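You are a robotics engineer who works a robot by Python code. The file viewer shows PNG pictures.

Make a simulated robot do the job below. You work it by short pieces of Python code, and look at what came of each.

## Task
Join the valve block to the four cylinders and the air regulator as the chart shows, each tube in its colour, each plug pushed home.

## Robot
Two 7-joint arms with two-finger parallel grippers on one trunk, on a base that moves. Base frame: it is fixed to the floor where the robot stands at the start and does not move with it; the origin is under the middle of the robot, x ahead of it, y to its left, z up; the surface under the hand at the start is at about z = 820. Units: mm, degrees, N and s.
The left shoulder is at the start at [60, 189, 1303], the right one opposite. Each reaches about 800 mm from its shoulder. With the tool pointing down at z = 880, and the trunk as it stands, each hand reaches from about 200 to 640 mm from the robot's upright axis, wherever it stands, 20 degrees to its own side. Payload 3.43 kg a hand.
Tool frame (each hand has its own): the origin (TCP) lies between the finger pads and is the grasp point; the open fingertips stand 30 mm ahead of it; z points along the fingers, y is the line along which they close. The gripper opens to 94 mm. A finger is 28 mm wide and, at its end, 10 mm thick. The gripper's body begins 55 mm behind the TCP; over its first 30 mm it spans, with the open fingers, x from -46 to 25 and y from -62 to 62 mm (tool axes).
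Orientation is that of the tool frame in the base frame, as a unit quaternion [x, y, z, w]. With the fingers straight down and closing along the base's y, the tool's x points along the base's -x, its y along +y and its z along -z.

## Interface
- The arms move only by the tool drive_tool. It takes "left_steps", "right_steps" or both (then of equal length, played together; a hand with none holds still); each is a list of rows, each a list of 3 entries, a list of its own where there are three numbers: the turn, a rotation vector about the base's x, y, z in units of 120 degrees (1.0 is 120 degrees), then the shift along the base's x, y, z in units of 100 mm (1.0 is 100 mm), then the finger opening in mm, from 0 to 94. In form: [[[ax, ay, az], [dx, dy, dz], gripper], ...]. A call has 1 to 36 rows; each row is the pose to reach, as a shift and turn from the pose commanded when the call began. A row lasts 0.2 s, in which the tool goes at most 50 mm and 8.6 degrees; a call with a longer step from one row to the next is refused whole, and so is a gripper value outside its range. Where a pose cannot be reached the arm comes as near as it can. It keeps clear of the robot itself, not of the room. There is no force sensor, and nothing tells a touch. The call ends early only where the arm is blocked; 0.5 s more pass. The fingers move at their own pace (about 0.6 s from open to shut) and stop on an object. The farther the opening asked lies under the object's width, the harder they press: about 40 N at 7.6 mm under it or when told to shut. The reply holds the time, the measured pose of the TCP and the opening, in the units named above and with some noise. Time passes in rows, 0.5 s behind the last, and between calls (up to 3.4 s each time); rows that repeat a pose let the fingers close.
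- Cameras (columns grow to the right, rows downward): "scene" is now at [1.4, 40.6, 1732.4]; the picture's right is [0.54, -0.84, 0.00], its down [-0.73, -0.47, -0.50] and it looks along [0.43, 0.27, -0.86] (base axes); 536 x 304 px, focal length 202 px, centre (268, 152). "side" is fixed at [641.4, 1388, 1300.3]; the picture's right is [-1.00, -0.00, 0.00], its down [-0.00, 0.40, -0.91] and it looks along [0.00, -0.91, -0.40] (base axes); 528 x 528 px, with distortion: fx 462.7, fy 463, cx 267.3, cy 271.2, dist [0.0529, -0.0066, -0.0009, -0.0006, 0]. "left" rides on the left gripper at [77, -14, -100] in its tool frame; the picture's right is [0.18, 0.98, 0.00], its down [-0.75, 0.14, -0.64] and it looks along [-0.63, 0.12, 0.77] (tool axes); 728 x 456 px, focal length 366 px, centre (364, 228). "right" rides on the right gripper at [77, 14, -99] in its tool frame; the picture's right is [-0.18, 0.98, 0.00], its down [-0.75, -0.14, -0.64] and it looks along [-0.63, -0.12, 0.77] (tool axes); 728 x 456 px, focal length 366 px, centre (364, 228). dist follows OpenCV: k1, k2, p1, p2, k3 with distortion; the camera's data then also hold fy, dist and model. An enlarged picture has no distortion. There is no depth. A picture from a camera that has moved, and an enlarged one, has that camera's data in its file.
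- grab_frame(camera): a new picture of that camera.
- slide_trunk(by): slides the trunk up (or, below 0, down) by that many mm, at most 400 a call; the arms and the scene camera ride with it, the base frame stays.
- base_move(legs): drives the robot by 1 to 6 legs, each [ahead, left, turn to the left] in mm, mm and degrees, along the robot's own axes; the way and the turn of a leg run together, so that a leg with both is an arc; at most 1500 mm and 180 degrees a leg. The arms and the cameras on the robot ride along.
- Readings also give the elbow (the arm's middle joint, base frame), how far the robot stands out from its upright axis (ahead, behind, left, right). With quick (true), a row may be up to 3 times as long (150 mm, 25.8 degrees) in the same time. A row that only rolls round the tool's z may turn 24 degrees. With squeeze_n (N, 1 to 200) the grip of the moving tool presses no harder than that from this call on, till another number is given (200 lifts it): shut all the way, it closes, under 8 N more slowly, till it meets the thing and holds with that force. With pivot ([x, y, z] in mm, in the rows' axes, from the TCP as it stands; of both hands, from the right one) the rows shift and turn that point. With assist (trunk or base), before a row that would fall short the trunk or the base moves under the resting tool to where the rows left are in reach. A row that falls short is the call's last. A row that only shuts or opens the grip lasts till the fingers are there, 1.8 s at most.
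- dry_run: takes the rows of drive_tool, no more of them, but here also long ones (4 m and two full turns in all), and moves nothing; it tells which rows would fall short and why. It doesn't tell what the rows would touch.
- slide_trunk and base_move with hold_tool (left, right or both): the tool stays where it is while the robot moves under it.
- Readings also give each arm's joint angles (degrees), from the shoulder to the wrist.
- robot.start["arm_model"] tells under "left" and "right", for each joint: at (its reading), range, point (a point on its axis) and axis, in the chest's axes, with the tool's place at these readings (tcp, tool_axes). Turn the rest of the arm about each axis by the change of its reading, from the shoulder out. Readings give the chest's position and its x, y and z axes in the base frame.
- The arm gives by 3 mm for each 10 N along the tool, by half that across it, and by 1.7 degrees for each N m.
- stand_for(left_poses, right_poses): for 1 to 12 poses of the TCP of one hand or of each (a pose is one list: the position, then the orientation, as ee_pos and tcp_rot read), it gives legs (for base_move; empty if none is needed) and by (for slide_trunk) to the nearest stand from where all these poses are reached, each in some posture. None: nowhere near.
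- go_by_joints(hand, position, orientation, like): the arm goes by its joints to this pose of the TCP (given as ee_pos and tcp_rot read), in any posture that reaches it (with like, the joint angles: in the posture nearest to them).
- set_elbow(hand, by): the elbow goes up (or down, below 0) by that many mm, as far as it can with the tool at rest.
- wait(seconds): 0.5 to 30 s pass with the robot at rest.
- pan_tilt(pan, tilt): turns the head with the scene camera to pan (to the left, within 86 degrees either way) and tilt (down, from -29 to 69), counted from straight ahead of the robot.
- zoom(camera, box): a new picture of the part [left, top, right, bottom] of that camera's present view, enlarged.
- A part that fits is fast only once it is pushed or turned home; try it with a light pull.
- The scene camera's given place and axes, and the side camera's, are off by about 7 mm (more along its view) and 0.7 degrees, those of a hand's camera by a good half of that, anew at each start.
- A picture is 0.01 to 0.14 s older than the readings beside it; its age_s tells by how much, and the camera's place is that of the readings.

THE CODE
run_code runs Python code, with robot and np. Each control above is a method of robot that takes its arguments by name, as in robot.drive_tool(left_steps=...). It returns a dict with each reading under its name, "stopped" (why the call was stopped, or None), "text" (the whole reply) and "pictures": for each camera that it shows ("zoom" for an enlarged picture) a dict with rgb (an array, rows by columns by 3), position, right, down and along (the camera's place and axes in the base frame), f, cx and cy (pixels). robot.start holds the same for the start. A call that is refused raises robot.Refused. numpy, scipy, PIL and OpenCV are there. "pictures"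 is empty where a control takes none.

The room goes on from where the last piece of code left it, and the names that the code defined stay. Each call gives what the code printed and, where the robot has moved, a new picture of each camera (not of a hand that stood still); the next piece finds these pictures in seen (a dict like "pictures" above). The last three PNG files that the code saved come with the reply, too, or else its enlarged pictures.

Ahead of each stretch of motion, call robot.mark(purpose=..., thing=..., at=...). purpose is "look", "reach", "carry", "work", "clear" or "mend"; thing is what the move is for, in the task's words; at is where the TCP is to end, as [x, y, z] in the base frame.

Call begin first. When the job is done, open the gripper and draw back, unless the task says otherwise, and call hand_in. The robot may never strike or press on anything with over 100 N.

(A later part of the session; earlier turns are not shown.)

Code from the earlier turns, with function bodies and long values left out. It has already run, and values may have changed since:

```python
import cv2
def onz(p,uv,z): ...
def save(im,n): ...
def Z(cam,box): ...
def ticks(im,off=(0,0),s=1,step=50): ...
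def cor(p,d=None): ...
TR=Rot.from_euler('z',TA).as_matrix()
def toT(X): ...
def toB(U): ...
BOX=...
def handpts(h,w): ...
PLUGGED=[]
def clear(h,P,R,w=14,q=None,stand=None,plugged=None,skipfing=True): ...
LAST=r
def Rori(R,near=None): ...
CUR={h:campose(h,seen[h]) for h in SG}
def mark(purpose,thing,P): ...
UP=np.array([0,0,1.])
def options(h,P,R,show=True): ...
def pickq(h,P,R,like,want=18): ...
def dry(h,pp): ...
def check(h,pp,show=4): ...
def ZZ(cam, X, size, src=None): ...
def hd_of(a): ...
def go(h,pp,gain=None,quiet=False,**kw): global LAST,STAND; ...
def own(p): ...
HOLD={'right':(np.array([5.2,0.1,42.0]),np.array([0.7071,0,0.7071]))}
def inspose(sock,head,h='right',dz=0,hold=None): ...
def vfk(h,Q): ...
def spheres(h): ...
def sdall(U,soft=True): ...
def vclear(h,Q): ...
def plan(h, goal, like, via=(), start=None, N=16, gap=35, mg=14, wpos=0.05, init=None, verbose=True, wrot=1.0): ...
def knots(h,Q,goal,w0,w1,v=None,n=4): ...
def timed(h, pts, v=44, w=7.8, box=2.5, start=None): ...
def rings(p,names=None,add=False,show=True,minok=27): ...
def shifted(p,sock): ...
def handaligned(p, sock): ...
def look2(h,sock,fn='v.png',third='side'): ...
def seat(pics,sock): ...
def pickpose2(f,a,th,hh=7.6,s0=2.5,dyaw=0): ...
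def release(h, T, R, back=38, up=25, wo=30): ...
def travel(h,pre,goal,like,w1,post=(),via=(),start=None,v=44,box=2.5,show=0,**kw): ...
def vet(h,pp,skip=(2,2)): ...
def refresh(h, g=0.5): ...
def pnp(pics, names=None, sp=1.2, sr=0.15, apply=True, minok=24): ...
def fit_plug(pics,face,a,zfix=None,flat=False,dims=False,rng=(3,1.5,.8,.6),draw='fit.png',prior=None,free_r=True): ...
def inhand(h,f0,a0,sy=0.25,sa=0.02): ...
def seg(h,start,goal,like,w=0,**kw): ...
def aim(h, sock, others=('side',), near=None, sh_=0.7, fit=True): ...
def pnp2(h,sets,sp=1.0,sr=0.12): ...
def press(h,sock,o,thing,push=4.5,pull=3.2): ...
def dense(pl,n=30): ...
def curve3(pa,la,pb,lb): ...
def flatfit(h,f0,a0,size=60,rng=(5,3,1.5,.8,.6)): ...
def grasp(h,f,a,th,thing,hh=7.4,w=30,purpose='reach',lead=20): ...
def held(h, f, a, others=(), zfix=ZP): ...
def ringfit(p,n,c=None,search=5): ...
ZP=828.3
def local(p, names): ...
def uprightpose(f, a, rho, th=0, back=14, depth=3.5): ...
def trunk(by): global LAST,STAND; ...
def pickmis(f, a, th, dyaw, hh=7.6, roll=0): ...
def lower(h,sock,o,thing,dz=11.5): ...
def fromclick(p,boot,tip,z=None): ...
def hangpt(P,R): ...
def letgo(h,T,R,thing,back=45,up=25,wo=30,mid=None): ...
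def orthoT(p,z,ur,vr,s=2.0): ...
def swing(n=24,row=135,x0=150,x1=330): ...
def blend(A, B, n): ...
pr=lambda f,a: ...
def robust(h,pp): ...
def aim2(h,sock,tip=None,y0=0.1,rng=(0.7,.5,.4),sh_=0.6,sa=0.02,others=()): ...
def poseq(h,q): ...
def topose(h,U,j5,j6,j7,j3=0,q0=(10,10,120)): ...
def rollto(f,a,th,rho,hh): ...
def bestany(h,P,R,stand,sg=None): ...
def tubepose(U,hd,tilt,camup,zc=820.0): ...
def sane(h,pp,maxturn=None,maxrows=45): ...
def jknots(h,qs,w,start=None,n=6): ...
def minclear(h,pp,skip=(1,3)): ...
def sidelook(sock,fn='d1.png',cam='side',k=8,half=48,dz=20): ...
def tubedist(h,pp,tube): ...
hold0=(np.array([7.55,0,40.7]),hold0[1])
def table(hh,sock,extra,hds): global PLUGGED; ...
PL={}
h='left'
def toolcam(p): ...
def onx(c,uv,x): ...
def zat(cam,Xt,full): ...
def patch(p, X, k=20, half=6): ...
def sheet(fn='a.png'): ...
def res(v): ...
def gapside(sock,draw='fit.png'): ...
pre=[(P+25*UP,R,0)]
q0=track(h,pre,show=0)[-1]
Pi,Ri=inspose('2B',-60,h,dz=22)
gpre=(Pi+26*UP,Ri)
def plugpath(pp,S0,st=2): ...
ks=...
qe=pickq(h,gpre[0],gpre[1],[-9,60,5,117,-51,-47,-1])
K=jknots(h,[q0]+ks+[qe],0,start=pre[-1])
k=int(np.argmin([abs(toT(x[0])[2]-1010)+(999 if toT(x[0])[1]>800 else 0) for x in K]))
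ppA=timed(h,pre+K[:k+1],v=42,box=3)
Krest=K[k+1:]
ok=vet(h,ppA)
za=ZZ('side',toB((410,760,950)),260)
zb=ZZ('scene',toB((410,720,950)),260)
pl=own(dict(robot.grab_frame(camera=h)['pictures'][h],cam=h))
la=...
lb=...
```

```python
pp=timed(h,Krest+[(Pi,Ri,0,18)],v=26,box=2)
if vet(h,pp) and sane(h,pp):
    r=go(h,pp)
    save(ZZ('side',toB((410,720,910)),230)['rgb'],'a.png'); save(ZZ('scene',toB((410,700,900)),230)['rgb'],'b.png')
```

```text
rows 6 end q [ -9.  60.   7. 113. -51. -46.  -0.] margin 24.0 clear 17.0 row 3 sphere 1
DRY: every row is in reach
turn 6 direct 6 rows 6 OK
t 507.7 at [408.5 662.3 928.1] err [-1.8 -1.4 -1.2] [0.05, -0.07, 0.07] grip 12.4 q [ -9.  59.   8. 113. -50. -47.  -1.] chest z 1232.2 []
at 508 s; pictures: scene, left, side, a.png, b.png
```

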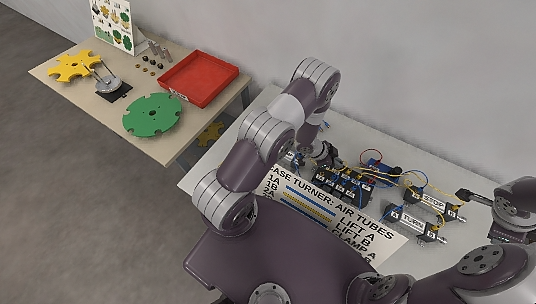

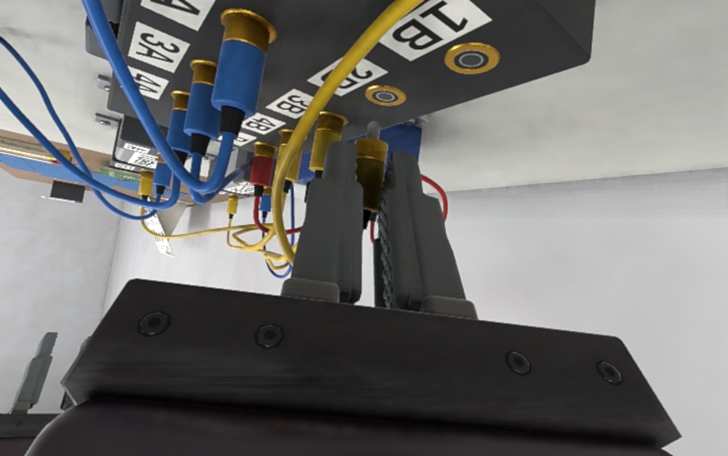

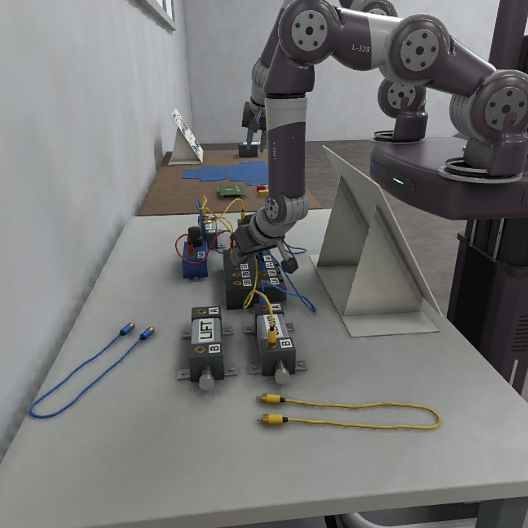

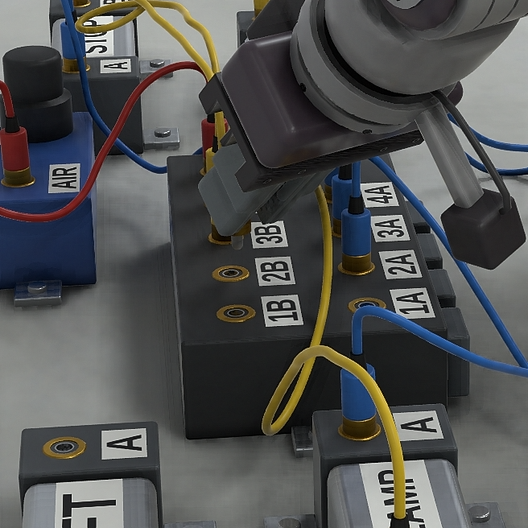

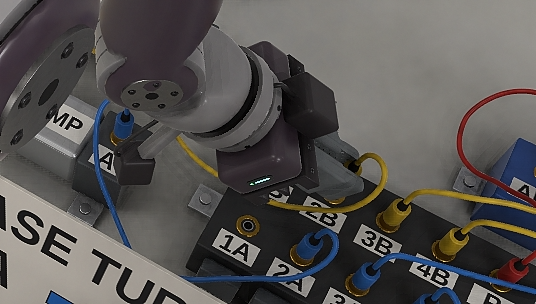

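```python
p=refresh(h); o,a_,o0=aim(h,'2B',others=('side',)); sidelook('2B',k=5,half=90,dz=14)
```

```text
settled [-0.6 -0.9 -0.7]
pnp ['2B'] shift [-1.96, -1.4, -0.07] turn [-0.02, 0.02, -0.01] res 0.3 scales [np.float64(1.006)]
pnp [('2B', 1.006), ('1B', 1.012)] shift [-2.36, -0.93, 0.25] turn [0.01, 0.02, -0.04] res 0.9
prior [-2.8, -1.25, 21.94] axis [0.0, 0.001, -1.0]
side ring off [-0.3, 0.06] scale 1.003 36 0.22
fit   [-3.01, -1.21, 21.98] axis [0.005, -0.004, -1.0] [np.float64(-0.16), np.float64(0.19)] (22, 0.4) in tool [9.06, 0.07, 41.87] [0.715, 0.002, 0.699]
marks [[459.0, 623.0], [454.0, 476.0], [449.0, 353.0], [443.0, 179.0], [437.0, 3.0]] per mm u [-13.4   0.7] v [0.7 5.5]
at 508 s; pictures: fit.png, d1.png
```

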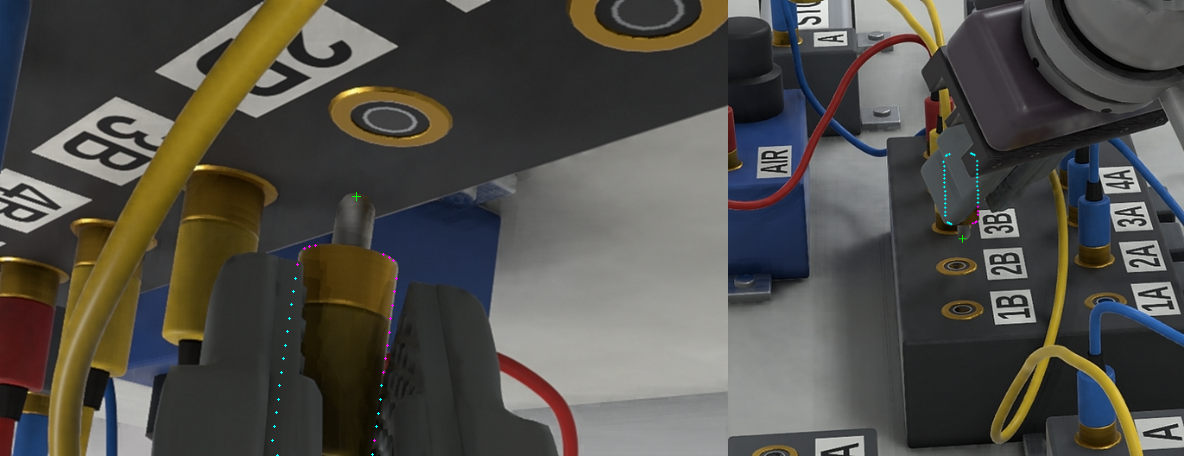

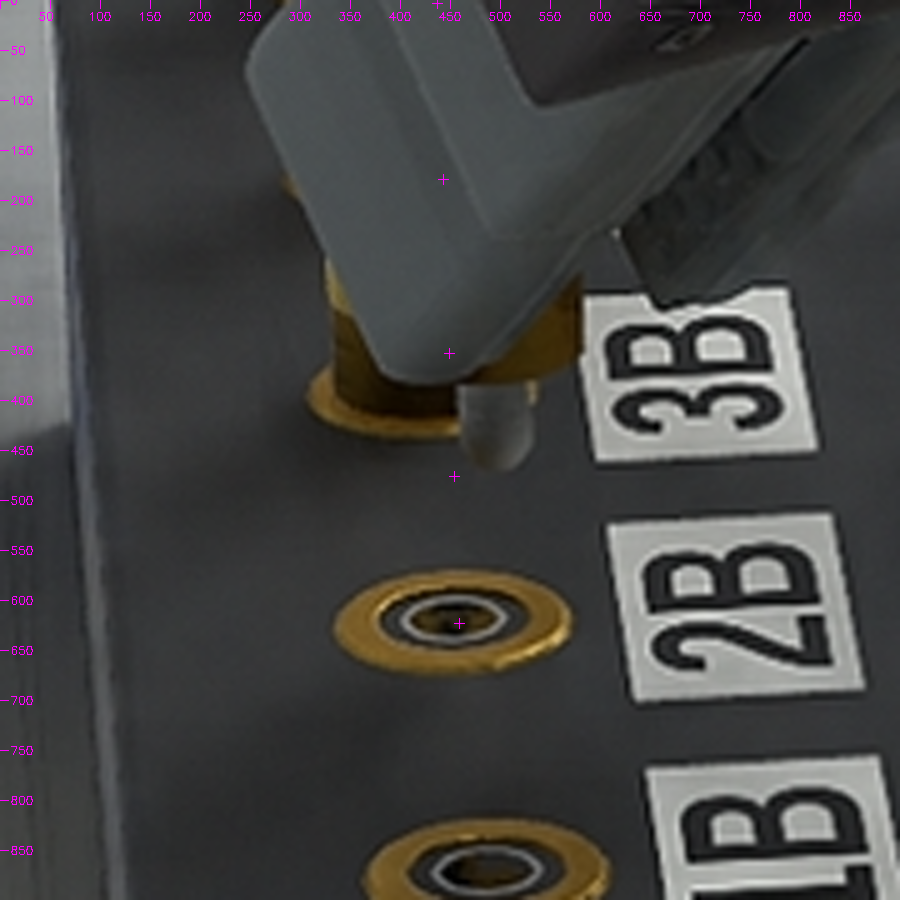

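```python
o=TR@np.array([-3.25,-0.8,22.0]); P,R=CUR[h]; T=P-o
mark('work','yellow tube plug into 2B',T); r=go(h,[(T+18*UP,R,0),(T+14*UP,R,0)],gain=0)
o,a_,o0=aim(h,'2B',others=('side',)); sidelook('2B',k=5,half=90,dz=14)
```

```text
t 508.5 at [409.4 662.2 920.4] err [ 1.7  0.2 -0.3] [-0.03, -0.1, 0.08] grip 12.4 q [ -9.  61.   8. 111. -51. -46.  -1.] chest z 1232.2 []
pnp ['2B'] shift [1.4, 0.68, 0.45] turn [0.01, -0.02, 0.01] res 0.2 scales [np.float64(1.015)]
pnp [('2B', 1.015), ('1B', 1.029)] shift [1.29, 0.91, 0.6] turn [0.04, -0.02, -0.02] res 1.0
prior [1.74, 0.48, 14.53] axis [0.001, 0.001, -1.0]
side ring off [-0.31, 0.06] scale 1.006 36 0.28
fit   [1.64, 0.31, 14.43] axis [-0.002, 0.009, -1.0] [np.float64(-0.12), np.float64(0.02)] (23, 0.35) in tool [9.0, 0.07, 42.14] [0.725, 0.002, 0.688]
marks [[459.0, 623.0], [454.0, 476.0], [449.0, 353.0], [443.0, 179.0], [437.0, 3.0]] per mm u [-13.4   0.7] v [0.7 5.5]
at 508 s; pictures: scene, left, side, fit.png, d1.png
```

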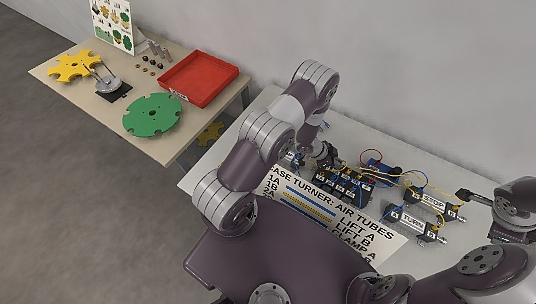

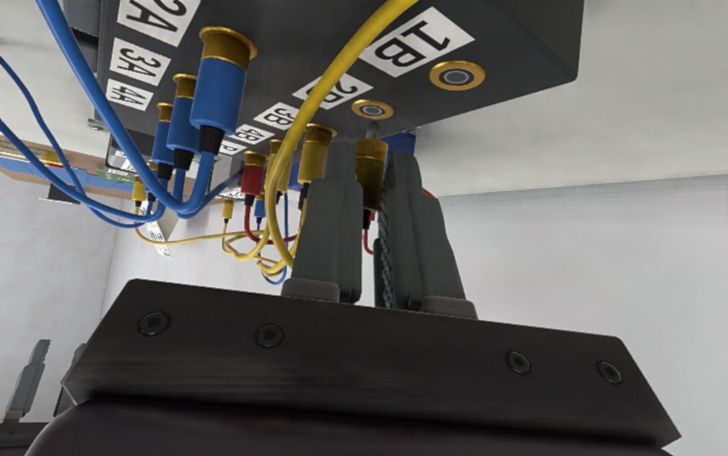

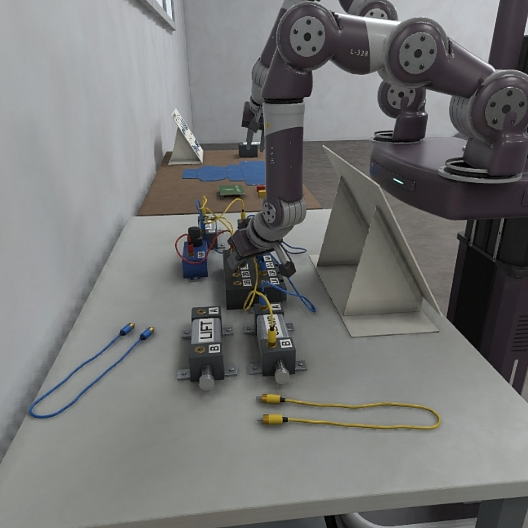

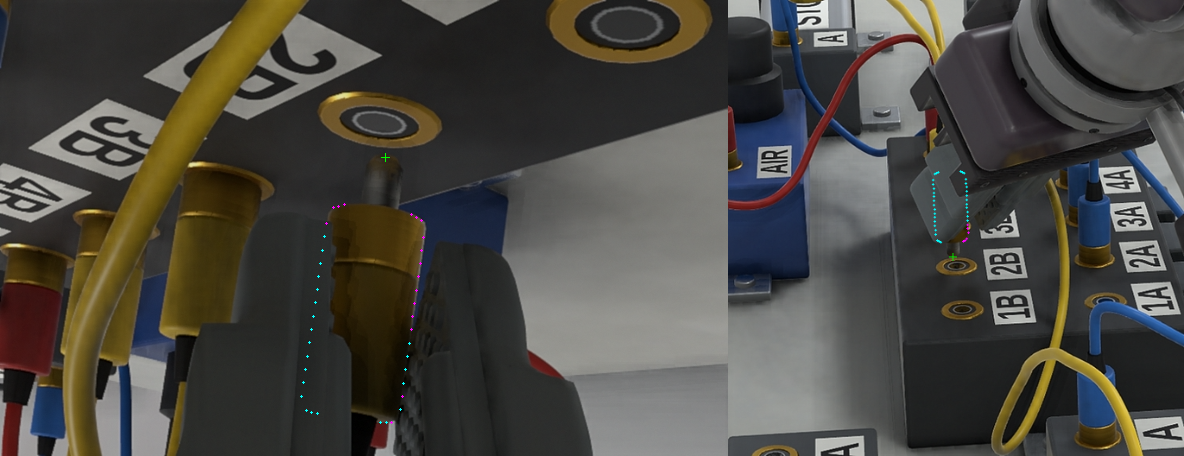

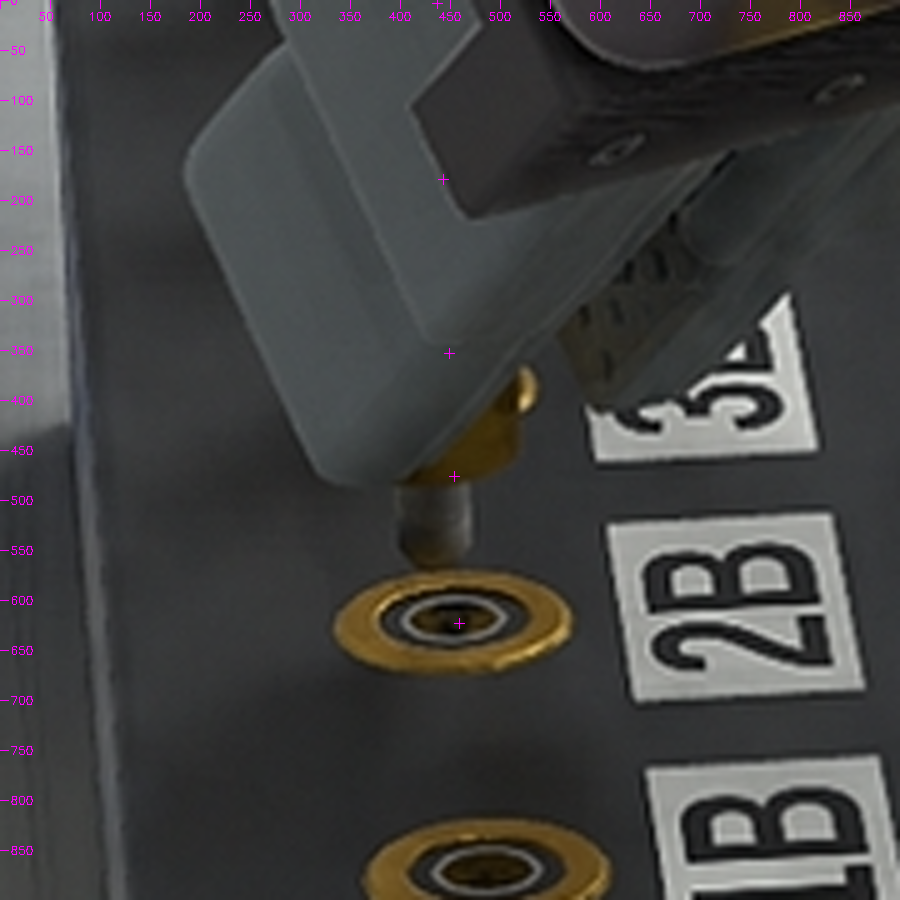

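```python
o=TR@np.array([1.25,0.6,14.4])
T,Rr,okp=press(h,'2B',o,'yellow tube plug',push=6,pull=2.3); zh,zsd=look2(h,'2B')
```

```text
t 510.0 at [409.5 662.5 900.6] err [1.7 0.4 3.9] [-0.85, -0.52, -0.3] grip 12.4 q [ -8.  64.   9. 109. -51. -48.  -2.] chest z 1233.1 []
pressed: hand is [ 1.7  0.4 -2.1] from the seat
t 510.5 at [409.5 662.5 908.9] err [ 1.4 -0.2 -3.8] [-0.24, 0.04, -0.12] grip 12.4 q [ -8.  63.   9. 109. -51. -47.  -2.] chest z 1232.7 []
at 511 s; pictures: scene, left, side, v.png
```

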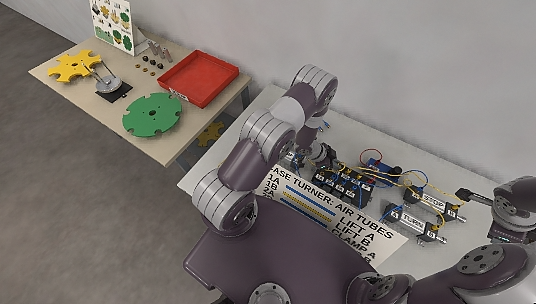

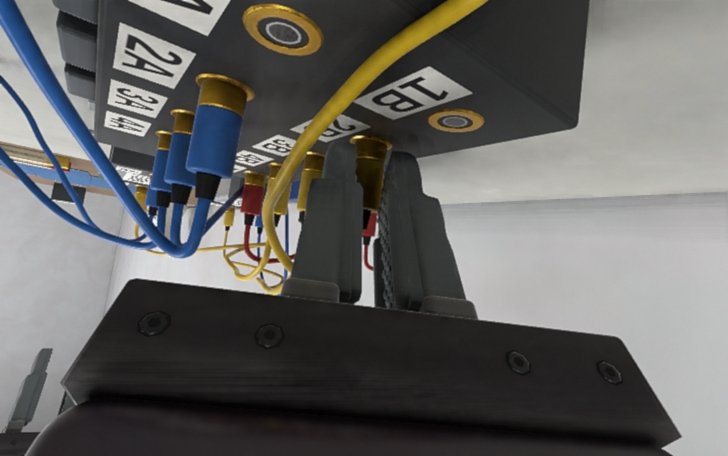

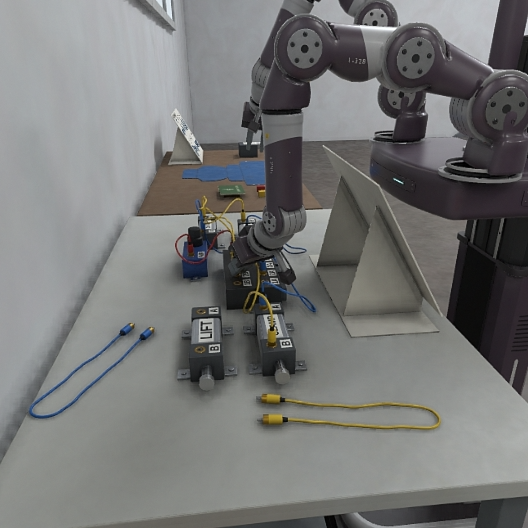

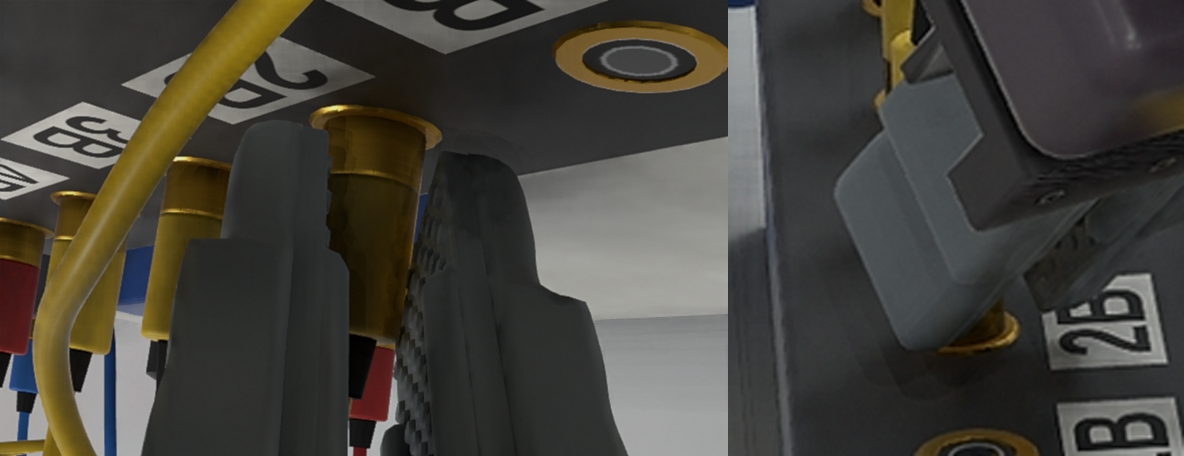

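```python
PLUGGED.append('2B')
r=letgo(h,T,Rr,'yellow tube plug in 2B',back=42,up=30,wo=24)
save(ZZ('side',toB((410,760,900)),280)['rgb'],'a.png'); save(ZZ('scene',toB((410,720,900)),260)['rgb'],'b.png')
```

```text
DRY: every row is in reach
t 512.3 at [395.  688.8 965.8] err [2.4 0.7 0.6] [0.03, -0.01, 0.01] grip 23.7 q [ -4.  52.   9. 120. -56. -46.  -0.] chest z 1232.1 []
at 512 s; pictures: scene, left, side, a.png, b.png
```

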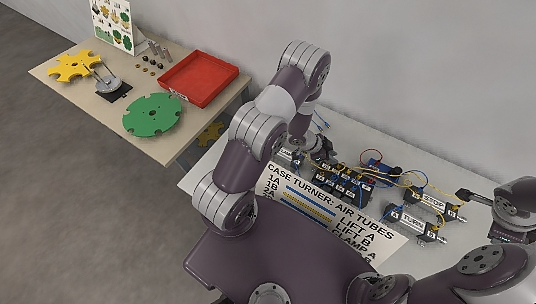

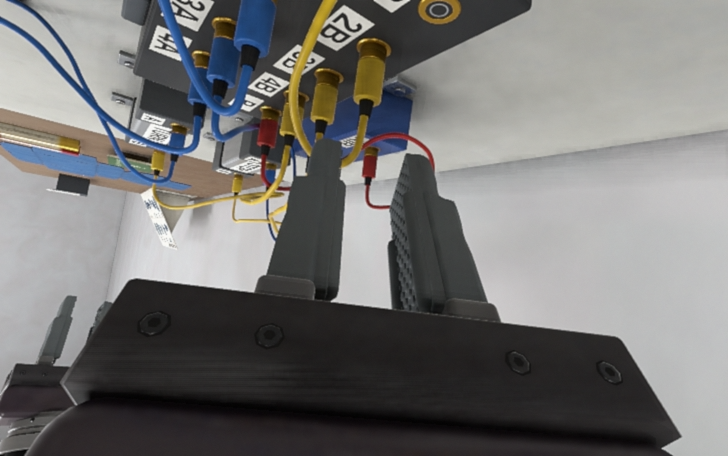

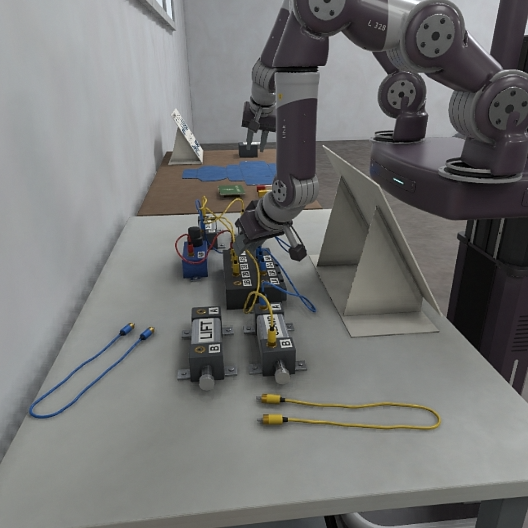

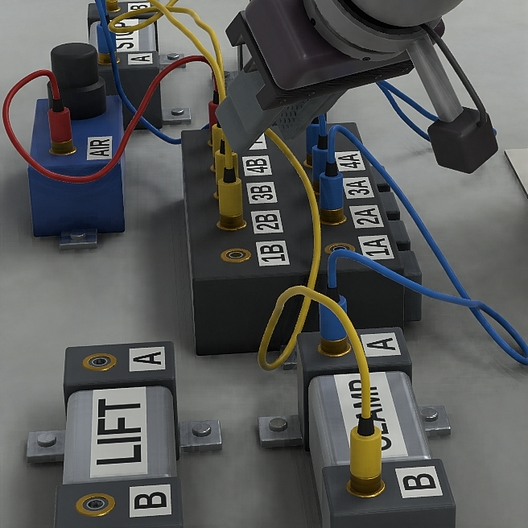

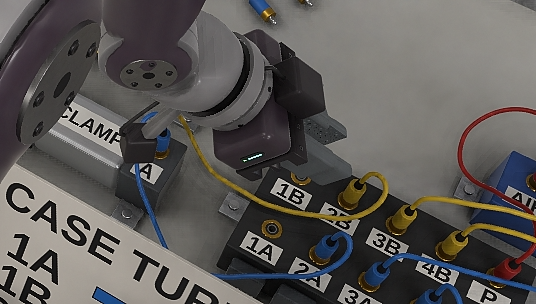

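```python
print({k:np.round(v).tolist() for k,v in BOX.items() if 'clamp' in k or 'lift' in k or k=='wall'})
zs=dict(Z('side',[245,350,325,430]),cam='side'); save(ticks(zs['rgb']),'a.png')
for n in ('Y2b','Y2a'):
    f,a,b,qq=fit_plug([ZZ('side',PL[n][0]-14*PL[n][1],60)],*PL[n],zfix=ZP,flat=True,draw=None); PL[n]=(f,a); print(n,toT(f),hd_of(a),b,qq)
f,a=PL['Y2b']
for rho in (0,8,14,-8):
    Pp,Rp,hold=pickmis(f,a,44,0,7.9,rho); print(rho,toT(Pp),Rori(Rp).round(),clear(h,Pp,Rp,22),'tip z',min((Pp+Rp@[-14.5,s*17,30])[2] for s in (1,-1)).round(1)); options(h,Pp,Rp)
for hd in (60,80,90,100,110):
    Pi,Ri=inspose('LIFTB',hd,h,hold=hold0); print('LIFTB',hd,min(list(clear(h,Pi,Ri,26).values())[1:])); options(h,Pi,Ri)
```

```text
{'lift': [460.0, 518.0, 785.0, 955.0, 820.0, 870.0], 'liftrod': [477.0, 501.0, 955.0, 995.0, 832.0, 858.0], 'clamp': [340.0, 398.0, 785.0, 955.0, 820.0, 870.0], 'clamprod': [357.0, 381.0, 955.0, 995.0, 832.0, 858.0], 'wall': [760, 900, -500, 2000, 0, 2500], 'liftfoot': [439.0, 539.0, 793.0, 819.0, 820.0, 828.0], 'lift2foot': [439.0, 539.0, 923.0, 949.0, 820.0, 828.0], 'clampfoot': [319.0, 419.0, 793.0, 819.0, 820.0, 828.0], 'clamp2foot': [319.0, 419.0, 923.0, 949.0, 820.0, 828.0]}
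Y2b [ 403.3 1015.4  828.3] -14.339572111631904 [np.float64(-0.2)] (40, 0.37)
Y2a [ 406.7 1062.3  828.3] -6.9838828036763205 [np.float64(-0.19)] (40, 0.3)
0 [ 370.6 1023.8  852.1] [ 43. -11. -14.] {'fing': (2, 'clamprod'), 'body': (40, 'clamp'), 'cam': (103, 'pCLAMPB'), 'wrist': (83, 'table')} tip z 820.4
   (1, 1, 1) [ 44.  38.  79.  52. 109.  39.  16.] psi 168 m 16 (0, 'clamprod')
   (1, 1, -1) [ 44.  57.  37.  87. 123.  45.  -2.] psi 182 m 10 (0, 'clamprod')
   (-1, -1, 1) [ 44.  78.  -2. 113. -52. -49. 171.] psi 188 m 1 (0, 'clamprod')
   (-1, -1, -1) [  44.   36.   83.   47.  -74.  -38. -160.] psi 166 m 12 (0, 'clamprod')
8 [ 369.8 1020.6  851.8] [ 44.  -5. -18.] {'fing': (-1, 'clamprod'), 'body': (31, 'clamp'), 'cam': (87, 'pCLAMPB'), 'wrist': (82, 'table')} tip z 818.1
   (1, 1, 1) [ 42.  34.  84.  52. 123.  38.   1.] psi 170 m 11 (-3, 'clamprod')
   (1, 1, -1) [ 42.  36.  79.  57. 125.  40.  -2.] psi 172 m 15 (-3, 'clamprod')
   (-1, -1, 1) [ 42.  76.   2. 114. -41. -53. 157.] psi 192 m 15 (-3, 'clamprod')
14 [ 369.2 1018.2  851.3] [ 46.  -0. -20.] {'fing': (-3, 'clamprod'), 'body': (24, 'clamp'), 'cam': (76, 'pCLAMPB'), 'wrist': (79, 'table')} tip z 816.5
   (1, 1, -1) [ 40.  35.  82.  57. 135.  41. -14.] psi 174 m 13 (-5, 'clamprod')
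   (-1, -1, 1) [ 40.  71.  14. 110. -34. -57. 149.] psi 194 m 23 (-5, 'clamprod')
-8 [ 371.4 1027.   851.8] [ 41. -17. -11.] {'fing': (6, 'clamprod'), 'body': (37, 'table'), 'cam': (118, 'pCLAMPB'), 'wrist': (82, 'table')} tip z 818.1
   (1, 1, 1) [46. 40. 77. 46. 94. 41. 35.] psi 164 m 14 (4, 'clamprod')
   (-1, -1, -1) [  46.   42.   73.   51.  -84.  -41. -149.] psi 166 m 22 (4, 'clamprod')
LIFTB 60 (21, 'pCLAMPA')
   (1, -1, 1) [ -8.  49.  48.  62. -89.  42. 149.] psi 158 m 13 (4, 'lift')
   (-1, 1, -1) [ -8.  55.  33.  74.  86. -42. -25.] psi 162 m 59 (4, 'lift')
LIFTB 80 (41, 'lift')
   (1, -1, 1) [-10.  75.   3.  76. -68.  51. 146.] psi 154 m 4 (4, 'lift')
   (-1, 1, -1) [-10.  64.  28.  58. 115. -53. -39.] psi 150 m 49 (4, 'lift')
LIFTB 90 (41, 'lift')
   (-1, 1, -1) [ -9.  71.  20.  53. 125. -60. -42.] psi 144 m 39 (4, 'lift')
LIFTB 100 (41, 'lift')
   (-1, 1, -1) [ -8.  83.   5.  50. 133. -69. -43.] psi 138 m 31 (4, 'lift')
LIFTB 110 (47, 'lift')
   (-1, 1, -1) [ -7.  91.   5.  30. 140. -82. -47.] psi 126 m 24 (4, 'lift')
at 512 s; pictures: a.png
```

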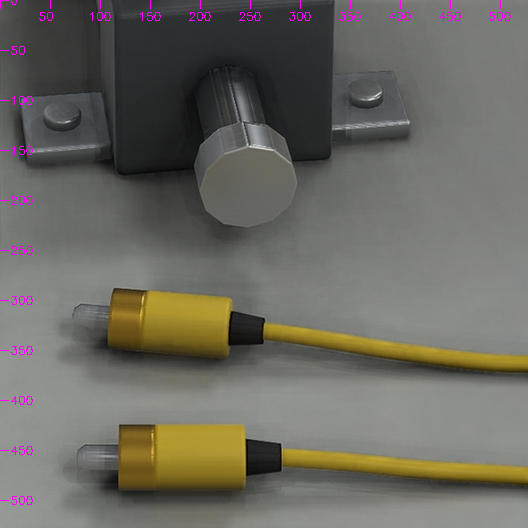

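```python
fY,aY=PL['Y2b']; Pp,Rp,hold=pickmis(fY,aY,44,-7,7.9,0); print(toT(Pp),clear(h,Pp,Rp,21)); options(h,Pp,Rp)
goal=(Pp+42*UP,Rp); options(h,*goal)
P,R=CUR[h]; pre=[(P+35*UP,R,24)]
pp=travel(h,pre,goal,[44,70,0,118,-58,-47,168],21,via=[toB((395,800,1035)),toB((385,950,1025)),toB((372,1020,960))],wpos=0.15,N=20)
ok=vet(h,pp) and robust(h,pp) and sane(h,pp); check(h,pp,2)
tubeY3=np.array([toB(x) for x in [(421,642,907),(410,635,932),(385,645,900),(382,700,878),(405,760,870),(411,785,908),(405,815,935),(394,879,955),(380,920,940),(377,933,907)]])
print(tubedist(h,pp,tubeY3),ok)
```

```text
[ 371.1 1025.2  852.1] {'fing': (4, 'clamprod'), 'body': (41, 'table'), 'cam': (105, 'pCLAMPB'), 'wrist': (83, 'table')}
   (1, 1, 1) [46. 39. 79. 46. 95. 40. 23.] psi 164 m 15 (2, 'clamprod')
   (1, 1, -1) [ 46.  66.  20.  95. 115.  45.  -3.] psi 182 m 10 (2, 'clamprod')
   (-1, -1, -1) [  46.   39.   79.   46.  -85.  -40. -157.] psi 164 m 15 (2, 'clamprod')
   (1, 1, 1) [46. 30. 76. 58. 95. 40. 23.] psi 164 m 15 (7, 'clamprod')
   (1, 1, -1) [ 46.  65.   8. 109. 115.  45.  -3.] psi 182 m 10 (7, 'clamprod')
   (-1, -1, -1) [  46.   30.   76.   58.  -85.  -40. -157.] psi 164 m 15 (7, 'clamprod')
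plan cost 490 end q [ 46.  43.  49.  81. 106.  42.   9.] margin 13.0 clear 34.0
rows 33 end q [ 46.  74.  -9. 119. -65. -45. 172.] margin 0.0 clear 26.0 row 30 sphere 0
DRY: left hand would fall short: row 30, 31, 32, 33 (row 30: joint 7 at its end (1 is at the shoulder); short by 5.0 mm and 3.0 degrees; another posture of the arm reaches the last pose; with assist the robot looks for a place from which the rows are in reach)
0 [395. 689. 975.] [ 23. -40. 120.] [ -4.  50.   9. 121. -56. -46.   1.] ('fing', (40, 'p2A'))
2 [ 396.  702. 1004.] [ 26. -36. 128.] [ -4.  44.   8. 126. -53. -43.   5.] ('fing', (71, 'p2A'))
4 [ 397.  729. 1013.] [ 31. -28. 143.] [ -4.  40.   9. 130. -40. -40.   7.] ('cam', (58, 'chart'))
6 [ 397.  757. 1021.] [ 34. -19. 159.] [ -4.  36.   9. 133. -26. -37.  10.] ('cam', (51, 'chart'))
8 [ 397.  786. 1029.] [ 36. -10. 175.] [ -4.  33.   9. 135. -13. -34.  12.] ('cam', (53, 'chart'))
10 [ 395.  815. 1032.] [  35.   -2. -170.] [ -4.  32.   8. 135.  -0. -30.  14.] ('cam', (57, 'chart'))
12 [ 393.  845. 1032.] [  32.    4. -154.] [ -2.  32.   7. 135.  11. -26.  16.] ('cam', (64, 'chart'))
14 [ 390.  873. 1031.] [  29.    9. -138.] [  1.  32.   6. 133.  22. -22.  19.] ('cam', (79, 'chart'))
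16 [ 389.  902. 1029.] [  25.   11. -123.] [  5.  33.   4. 132.  29. -17.  22.] ('fing', (83, 'pCLAMPB'))
18 [ 387.  930. 1025.] [  21.   10. -108.] [ 10.  34.   4. 129.  31. -11.  30.] ('fing', (77, 'pCLAMPB'))
20 [ 385.  956. 1016.] [ 19.   6. -94.] [ 17.  29.  16. 118.   5.  -3.  64.] ('fing', (69, 'pCLAMPB'))
22 [ 381.  978. 1001.] [ 18.   1. -80.] [ 24.  49. -15. 132. -64.  -7. 141.] ('fing', (60, 'pCLAMPB'))
24 [377. 998. 981.] [ 20.  -5. -67.] [ 30.  52. -12. 128. -78. -15. 162.] ('fing', (52, 'pCLAMPB'))
26 [ 375. 1014.  960.] [ 25. -10. -54.] [ 36.  57. -11. 125. -78. -23. 169.] ('fing', (51, 'pCLAMPB'))
28 [ 374. 1023.  935.] [ 31. -14. -40.] [ 41.  63. -10. 122. -73. -32. 172.] ('fing', (44, 'clamprod'))
30 [ 373. 1026.  908.] [ 38. -16. -27.] [ 45.  70.  -9. 119. -67. -41. 172.] ('fing', (20, 'clamprod'))
32 [ 371. 1025.  894.] [ 41. -16. -21.] [ 46.  74.  -9. 119. -65. -45. 172.] ('fing', (9, 'clamprod'))
rows 33 min margin 0 worst (9, 32, ('fing', (9, 'clamprod')))
[(39, 'fing'), (51, 'fing'), (65, 'fing'), (76, 'fing'), (84, 'fing'), (76, 'fing'), (68, 'fing'), (62, 'fing'), (60, 'fing'), (57, 'fing'), (54, 'fing'), (50, 'fing'), (45, 'fing'), (41, 'fing'), (41, 'fing'), (42, 'fing'), (44, 'fing'), (47, 'fing'), (48, 'fing'), (48, 'fing'), (48, 'fing'), (48, 'fing'), (49, 'fing'), (51, 'fing'), (54, 'fing'), (57, 'fing'), (59, 'fing'), (59, 'fing'), (60, 'fing'), (62, 'fing'), (64, 'fing'), (64, 'fing'), (64, 'fing')] False
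at 512 s; pictures: scene, side
```

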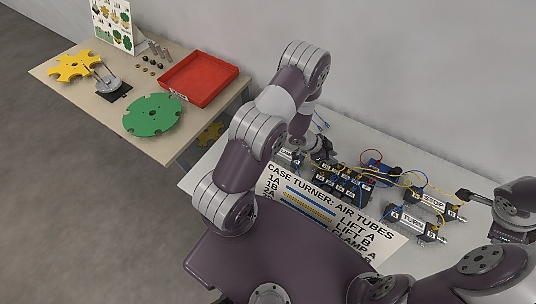

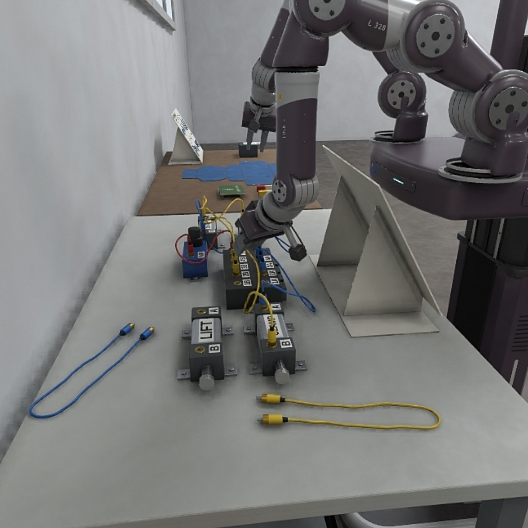

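```python
q0=np.array(LAST[h+'_joint angles'],float)
ks=[topose(h,(402,725,1015),-45,-42,0,j3=9,q0=(-5,40,125))[1],topose(h,(425,830,1045),10,-34,0,j3=9,q0=(-5,30,125))[1],topose(h,(415,940,1035),68,-14,0,j3=10,q0=(5,30,125))[1],topose(h,(385,1010,970),100,22,-1,j3=12,q0=(30,40,120))[1]]
qe=pickq(h,goal[0],goal[1],[46,62,14,105,113,44,-1]); print(qe.round())
K=jknots(h,[q0]+ks+[qe],21); K[-1]=(goal[0],goal[1],21)
pp=timed(h,K,v=44,box=2.5)
ok=vet(h,pp) and robust(h,pp) and sane(h,pp,maxturn=260); check(h,pp,3); td=tubedist(h,pp,tubeY3); print(min(td),ok)
```

```text
[ 402.  725. 1015.] [ 31. -31. 132.] [ -3.  40.   9. 128. -45. -42.   0.]
[ 425.  830. 1045.] [  41.    3. -174.] [ -4.  32.   9. 132.  10. -34.   0.]
[ 415.  940. 1035.] [  22.   16. -102.] [  7.  32.  10. 119.  68. -14.   0.]
[ 385. 1010.  970.] [ 26.  -9. -48.] [ 35.  43.  12. 112. 100.  22.  -1.]
[ 46.  61.  16. 104. 114.  44.  -1.]
rows 33 end q [ 46.  40.  57.  75. 104.  41.  12.] margin 14.0 clear 30.0 row 30 sphere 0
DRY: every row is in reach
[([104.0, 41.0, 12.0], 0.8, 8), ([111.0, 43.0, 3.0], 0.9, 8), ([105.0, 42.0, 10.0], 0.84, 14)]
turn 233 direct 153 rows 33 OK
0 [396. 693. 974.] [ 24. -39. 121.] [ -4.  50.   9. 121. -54. -46.  -0.] ('fing', (42, 'p2A'))
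3 [ 411.  739. 1025.] [ 35. -26. 140.] [ -3.  38.   9. 129. -36. -41.  -0.] ('cam', (73, 'chart'))
6 [ 428.  784. 1043.] [ 42. -11. 163.] [ -4.  34.   9. 131. -13. -38.  -0.] ('arm', (78, 'chart'))
9 [ 424.  829. 1045.] [  41.    3. -173.] [ -5.  32.   8. 132.  10. -34.   0.] ('cam', (82, 'chart'))
12 [ 418.  873. 1040.] [  35.   14. -150.] [ -3.  33.   6. 131.  31. -29.   1.] ('cam', (91, 'chart'))
15 [ 416.  911. 1039.] [  28.   19. -126.] [  1.  35.   3. 128.  49. -23.   2.] ('fing', (95, 'pCLAMPB'))
18 [ 414.  938. 1035.] [  22.   17. -103.] [  7.  37.   0. 125.  63. -15.   4.] ('fing', (89, 'pCLAMPB'))
21 [ 402.  962. 1016.] [ 18.   8. -83.] [ 15.  37.   4. 121.  66.  -4.  15.] ('fing', (71, 'pCLAMPB'))
24 [388. 988. 990.] [ 19.  -2. -64.] [ 26.  26.  34. 100.  70.  10.  21.] ('fing', (54, 'pCLAMPB'))
27 [ 385. 1012.  964.] [ 27. -10. -46.] [36. 26. 47. 88. 86. 24. 16.] ('fing', (53, 'pCLAMPB'))
30 [ 376. 1025.  913.] [ 38. -15. -27.] [ 44.  35.  55.  78. 100.  37.  13.] ('fing', (24, 'clamprod'))
32 [ 371. 1025.  894.] [ 41. -16. -21.] [ 46.  40.  57.  75. 104.  41.  12.] ('fing', (9, 'clamprod'))
rows 33 min margin 14 worst (9, 32, ('fing', (9, 'clamprod')))
(40, 'fing') True
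at 512 s; pictures: scene, side
```

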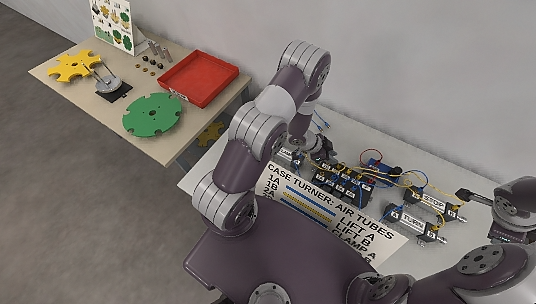

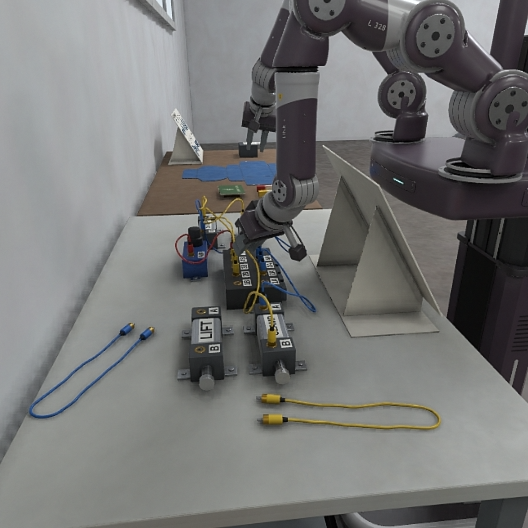

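```python
mark('reach','yellow tube plug for LIFT B',goal[0]); r=go(h,pp)
```

```text
t 519.9 at [ 371.4 1025.6  892.6] err [ 0.6  0.9 -2.6] [-0.08, -0.01, -0.02] grip 21.1 q [ 46.  40.  57.  75. 104.  41.  12.] chest z 1231.6 []
at 520 s; pictures: scene, left, side
```

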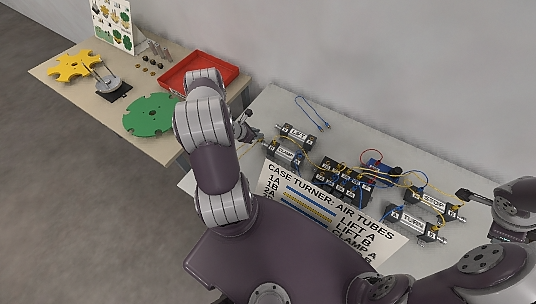

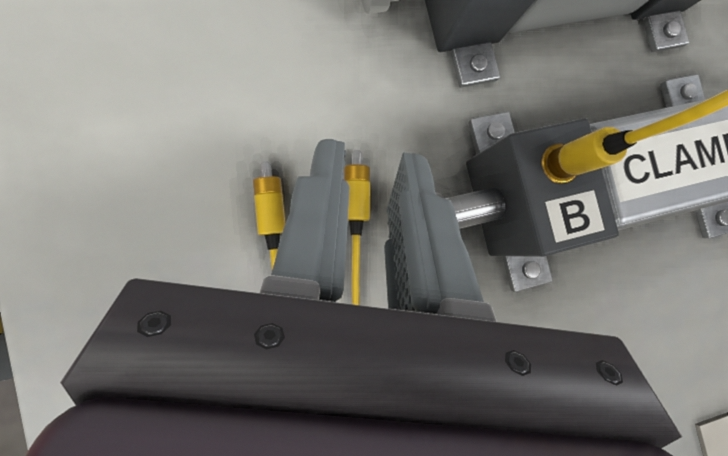

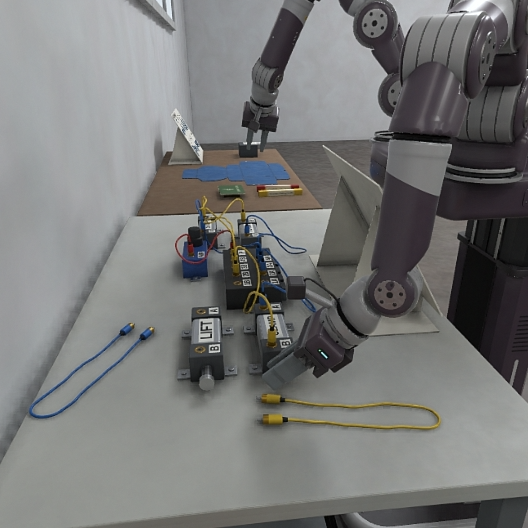

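```python
p=refresh(h); f,a=flatfit(h,*PL['Y2b'],rng=(3,1.5,.8,.6)); fY,aY=f,a
zh=own(ZZ(h,toB((375,1005,840)),80)); save(ticks(zh['rgb']),'a.png')
```

```text
settled [ 0.3 -0.6 -0.7]
plug [ 404.4 1014.   828.3] -14.3 [np.float64(-0.13)] (28, 0.6)
at 520 s; pictures: fit.png, a.png
```

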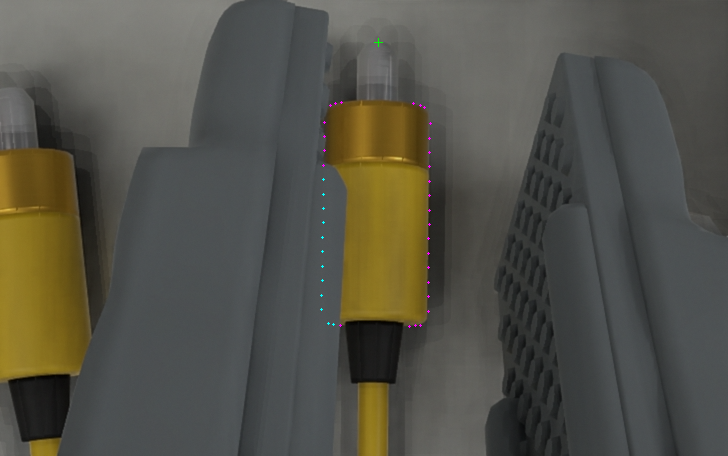

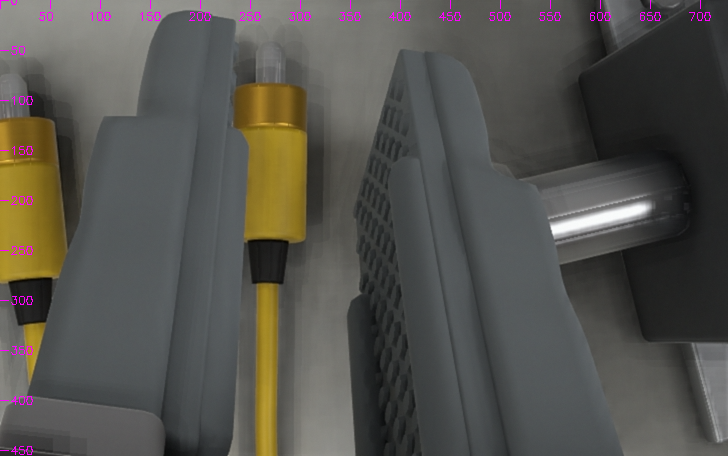

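```python
for z in (844.5,845.3,846): print(z,toT(onz(cor(zs),(247,187),z)))
print('cap rear edge',toT(onz(cor(zh),(503,166),846)),'rod root',toT(onz(cor(zh),(688,192),845.3)))
Pp,Rp,hold=pickmis(fY,aY,44,-7,7.9,0); Pp=Pp+TR@[0.3,1.0,0]
hp=handpts(h,21)['fing']; U=toT(Pp+hp@Rp.T); m=(U[:,0]>355)&(U[:,0]<384)&(U[:,2]<860); print('finger least v near the rod',U[m,1].min())
for s_ in (0,14,28): print(s_,((fY-s_*aY-Pp)@Rp).round(1))
```

```text
844.5 [367.6 991.5 844.5]
845.3 [367.8 992.6 845.3]
846 [367.9 993.5 846. ]
cap rear edge [379.5 980.2 846. ] rod root [367.6 947.5 845.3]
finger least v near the rod 999.1059479268648
0 [ 7.7 -1.6 40.5]
14 [-2.3  0.1 30.8]
28 [-12.3   1.8  21.2]
at 520 s; pictures: none, as the robot has not moved
```

```python
Pp=Pp+0.4*UP
pp=timed(h,[(Pp+26*UP,Rp,22),(Pp,Rp,22)],v=16,box=1.5); pp+=[(Pp,Rp,0)]
if 'every row' in dry(h,pp)['text']:
    mark('reach','yellow tube plug for LIFT B',Pp); r=go(h,pp,gain=0.4); HOLD[h]=hold
    P,R=CUR[h]; print('C0 z',(P+R@[-14.5,0,30])[2].round(1)); a1=R@hold[1]; a1[2]=0; a1/=np.linalg.norm(a1); held(h,P+R@hold[0],a1)
```

```text
DRY: every row is in reach
t 521.6 at [ 372.4 1024.3  852. ] err [ 0.1 -1.1 -1.3] [-0.11, -0.02, -0.05] grip 12.4 q [ 46.  48.  57.  68. 106.  42.  10.] chest z 1231.6 []
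C0 z 820.3
in tool [7.47, 0.25, 41.23] [0.719, 0.013, 0.695] planned [7.79, 0.0, 40.55] [np.float64(-0.04)] (23, 0.58)
at 522 s; pictures: scene, left, side, fit.png
```

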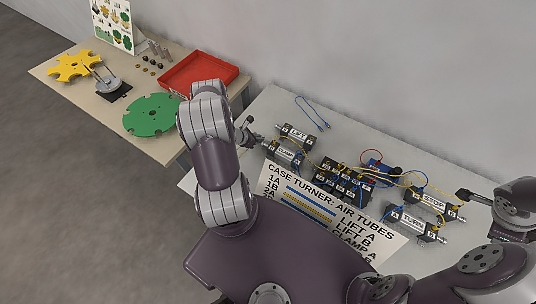

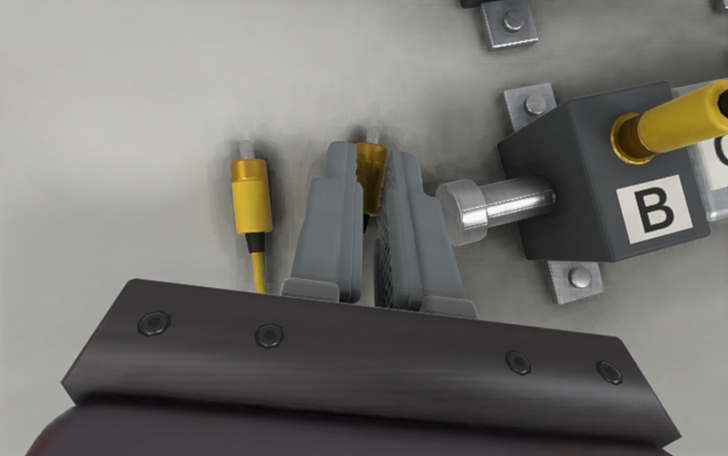

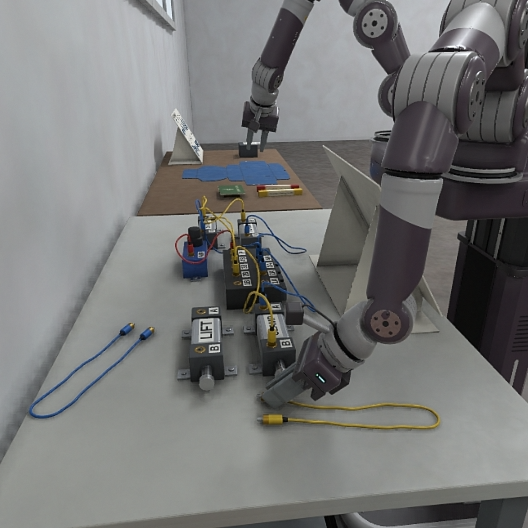

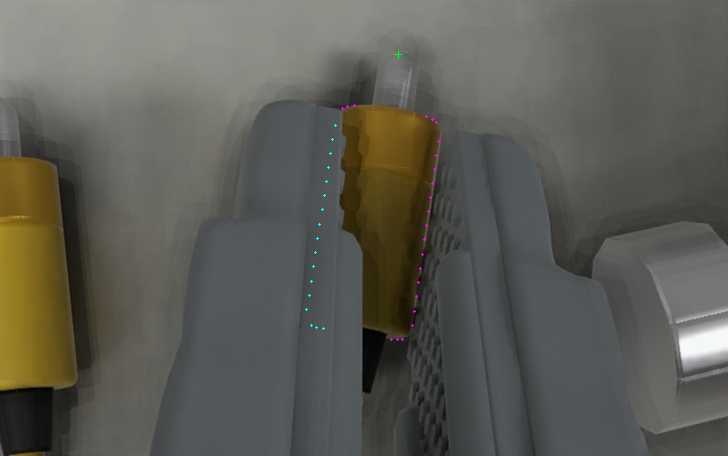

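```python
Pi,Ri=inspose('LIFTB',98,h,dz=22); gpre=(Pi+24*UP,Ri)
P,R=CUR[h]; pre=[(P+28*UP+TR@[2,3,0],R,0)]
ppF=travel(h,pre,gpre,[-8,70,15,65,132,-66,-42],0,post=[(Pi,Ri,0,20)],via=[toB((410,1045,945)),toB((480,1035,985)),toB((503,970,985))],wpos=0.2,box=2.5)
ok=vet(h,ppF) and robust(h,ppF) and sane(h,ppF); check(h,ppF,2); print(tubedist(h,ppF,tubeY3),ok)
plugpath(ppF,PL['Y2a'][0]-36*PL['Y2a'][1])
```

```text
plan cost 205 end q [ -9.  70.  14.  53. 132. -68. -44.] margin 20.0 clear 33.0
rows 19 end q [ -9.  84.  -8.  64. 131. -66. -42.] margin 14.0 clear 29.0 row 2 sphere 0
DRY: every row is in reach
[([131.0, -66.0, -42.0], 0.89, 10), ([132.0, -68.0, -45.0], 0.83, 8), ([134.0, -73.0, -50.0], 0.89, 12)]
turn 108 direct 105 rows 19 OK
0 [ 373. 1026.  860.] [ 41. -16. -21.] [ 45.  46.  57.  69. 105.  41.  11.] ('fing', (9, 'clamprod'))
2 [ 386. 1036.  898.] [ 38. -11. -26.] [ 42.  37.  56.  74. 105.  34.  11.] ('fing', (27, 'clamprod'))
4 [ 403. 1041.  927.] [ 31.  -3. -34.] [ 36.  30.  55.  77. 106.  20.   8.] ('fing', (54, 'clamprod'))
6 [ 428. 1043.  953.] [ 25.   7. -42.] [ 28.  30.  48.  79. 102.   6.   9.] ('fing', (80, 'liftrod'))
8 [ 461. 1037.  974.] [ 19.  16. -50.] [ 20.  44.  19.  92. 102.  -9.   7.] ('fing', (87, 'liftrod'))
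10 [ 487. 1014.  984.] [ 12.  25. -58.] [ 11.  56.  -1.  95. 118. -24. -13.] ('fing', (91, 'liftrod'))
12 [500. 976. 982.] [  5.  32. -66.] [  3.  63.  -4.  87. 126. -40. -26.] ('fing', (78, 'lift'))
14 [503. 938. 966.] [ -2.  40. -75.] [ -4.  72.  -6.  77. 130. -56. -35.] ('fing', (62, 'lift'))
16 [501. 911. 941.] [ -6.  45. -81.] [ -8.  81.  -8.  67. 131. -66. -42.] ('fing', (40, 'lift'))
18 [501. 909. 927.] [ -6.  46. -82.] [ -9.  84.  -8.  64. 131. -66. -42.] ('fing', (26, 'lift'))
rows 19 min margin 14 worst (9, 0, ('fing', (9, 'clamprod')))
[(67, 'body'), (71, 'body'), (75, 'body'), (75, 'body'), (75, 'body'), (77, 'body'), (81, 'body'), (85, 'body'), (92, 'body'), (97, 'body'), (97, 'body'), (93, 'body'), (86, 'body'), (79, 'body'), (73, 'body'), (67, 'body'), (61, 'body'), (58, 'body'), (57, 'body')] True
0 tip [ 414. 1009.  836.] boot [ 372. 1026.  836.] dist 41.0 a [0.93, -0.36, -0.0]
2 tip [ 425. 1022.  870.] boot [ 383. 1040.  874.] dist 54.0 a [0.92, -0.39, -0.09]
4 tip [ 438. 1031.  892.] boot [ 398. 1050.  905.] dist 83.0 a [0.86, -0.42, -0.28]
6 tip [ 458. 1038.  913.] boot [ 422. 1057.  934.] dist 118.0 a [0.79, -0.41, -0.46]
8 tip [ 486. 1038.  930.] boot [ 454. 1055.  959.] dist 156.0 a [0.69, -0.36, -0.63]
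10 tip [ 505. 1022.  938.] boot [ 480. 1035.  974.] dist 185.0 a [0.55, -0.28, -0.79]
12 tip [510. 989. 935.] boot [493. 999. 976.] dist 204.0 a [0.36, -0.2, -0.91]
14 tip [505. 957. 920.] boot [497. 962. 965.] dist 214.0 a [0.16, -0.09, -0.98]
16 tip [498. 935. 897.] boot [498. 936. 943.] dist 215.0 a [0.01, -0.01, -1.0]
18 tip [497. 933. 883.] boot [497. 933. 929.] dist 210.0 a [0.0, -0.0, -1.0]
at 522 s; pictures: scene, side
```

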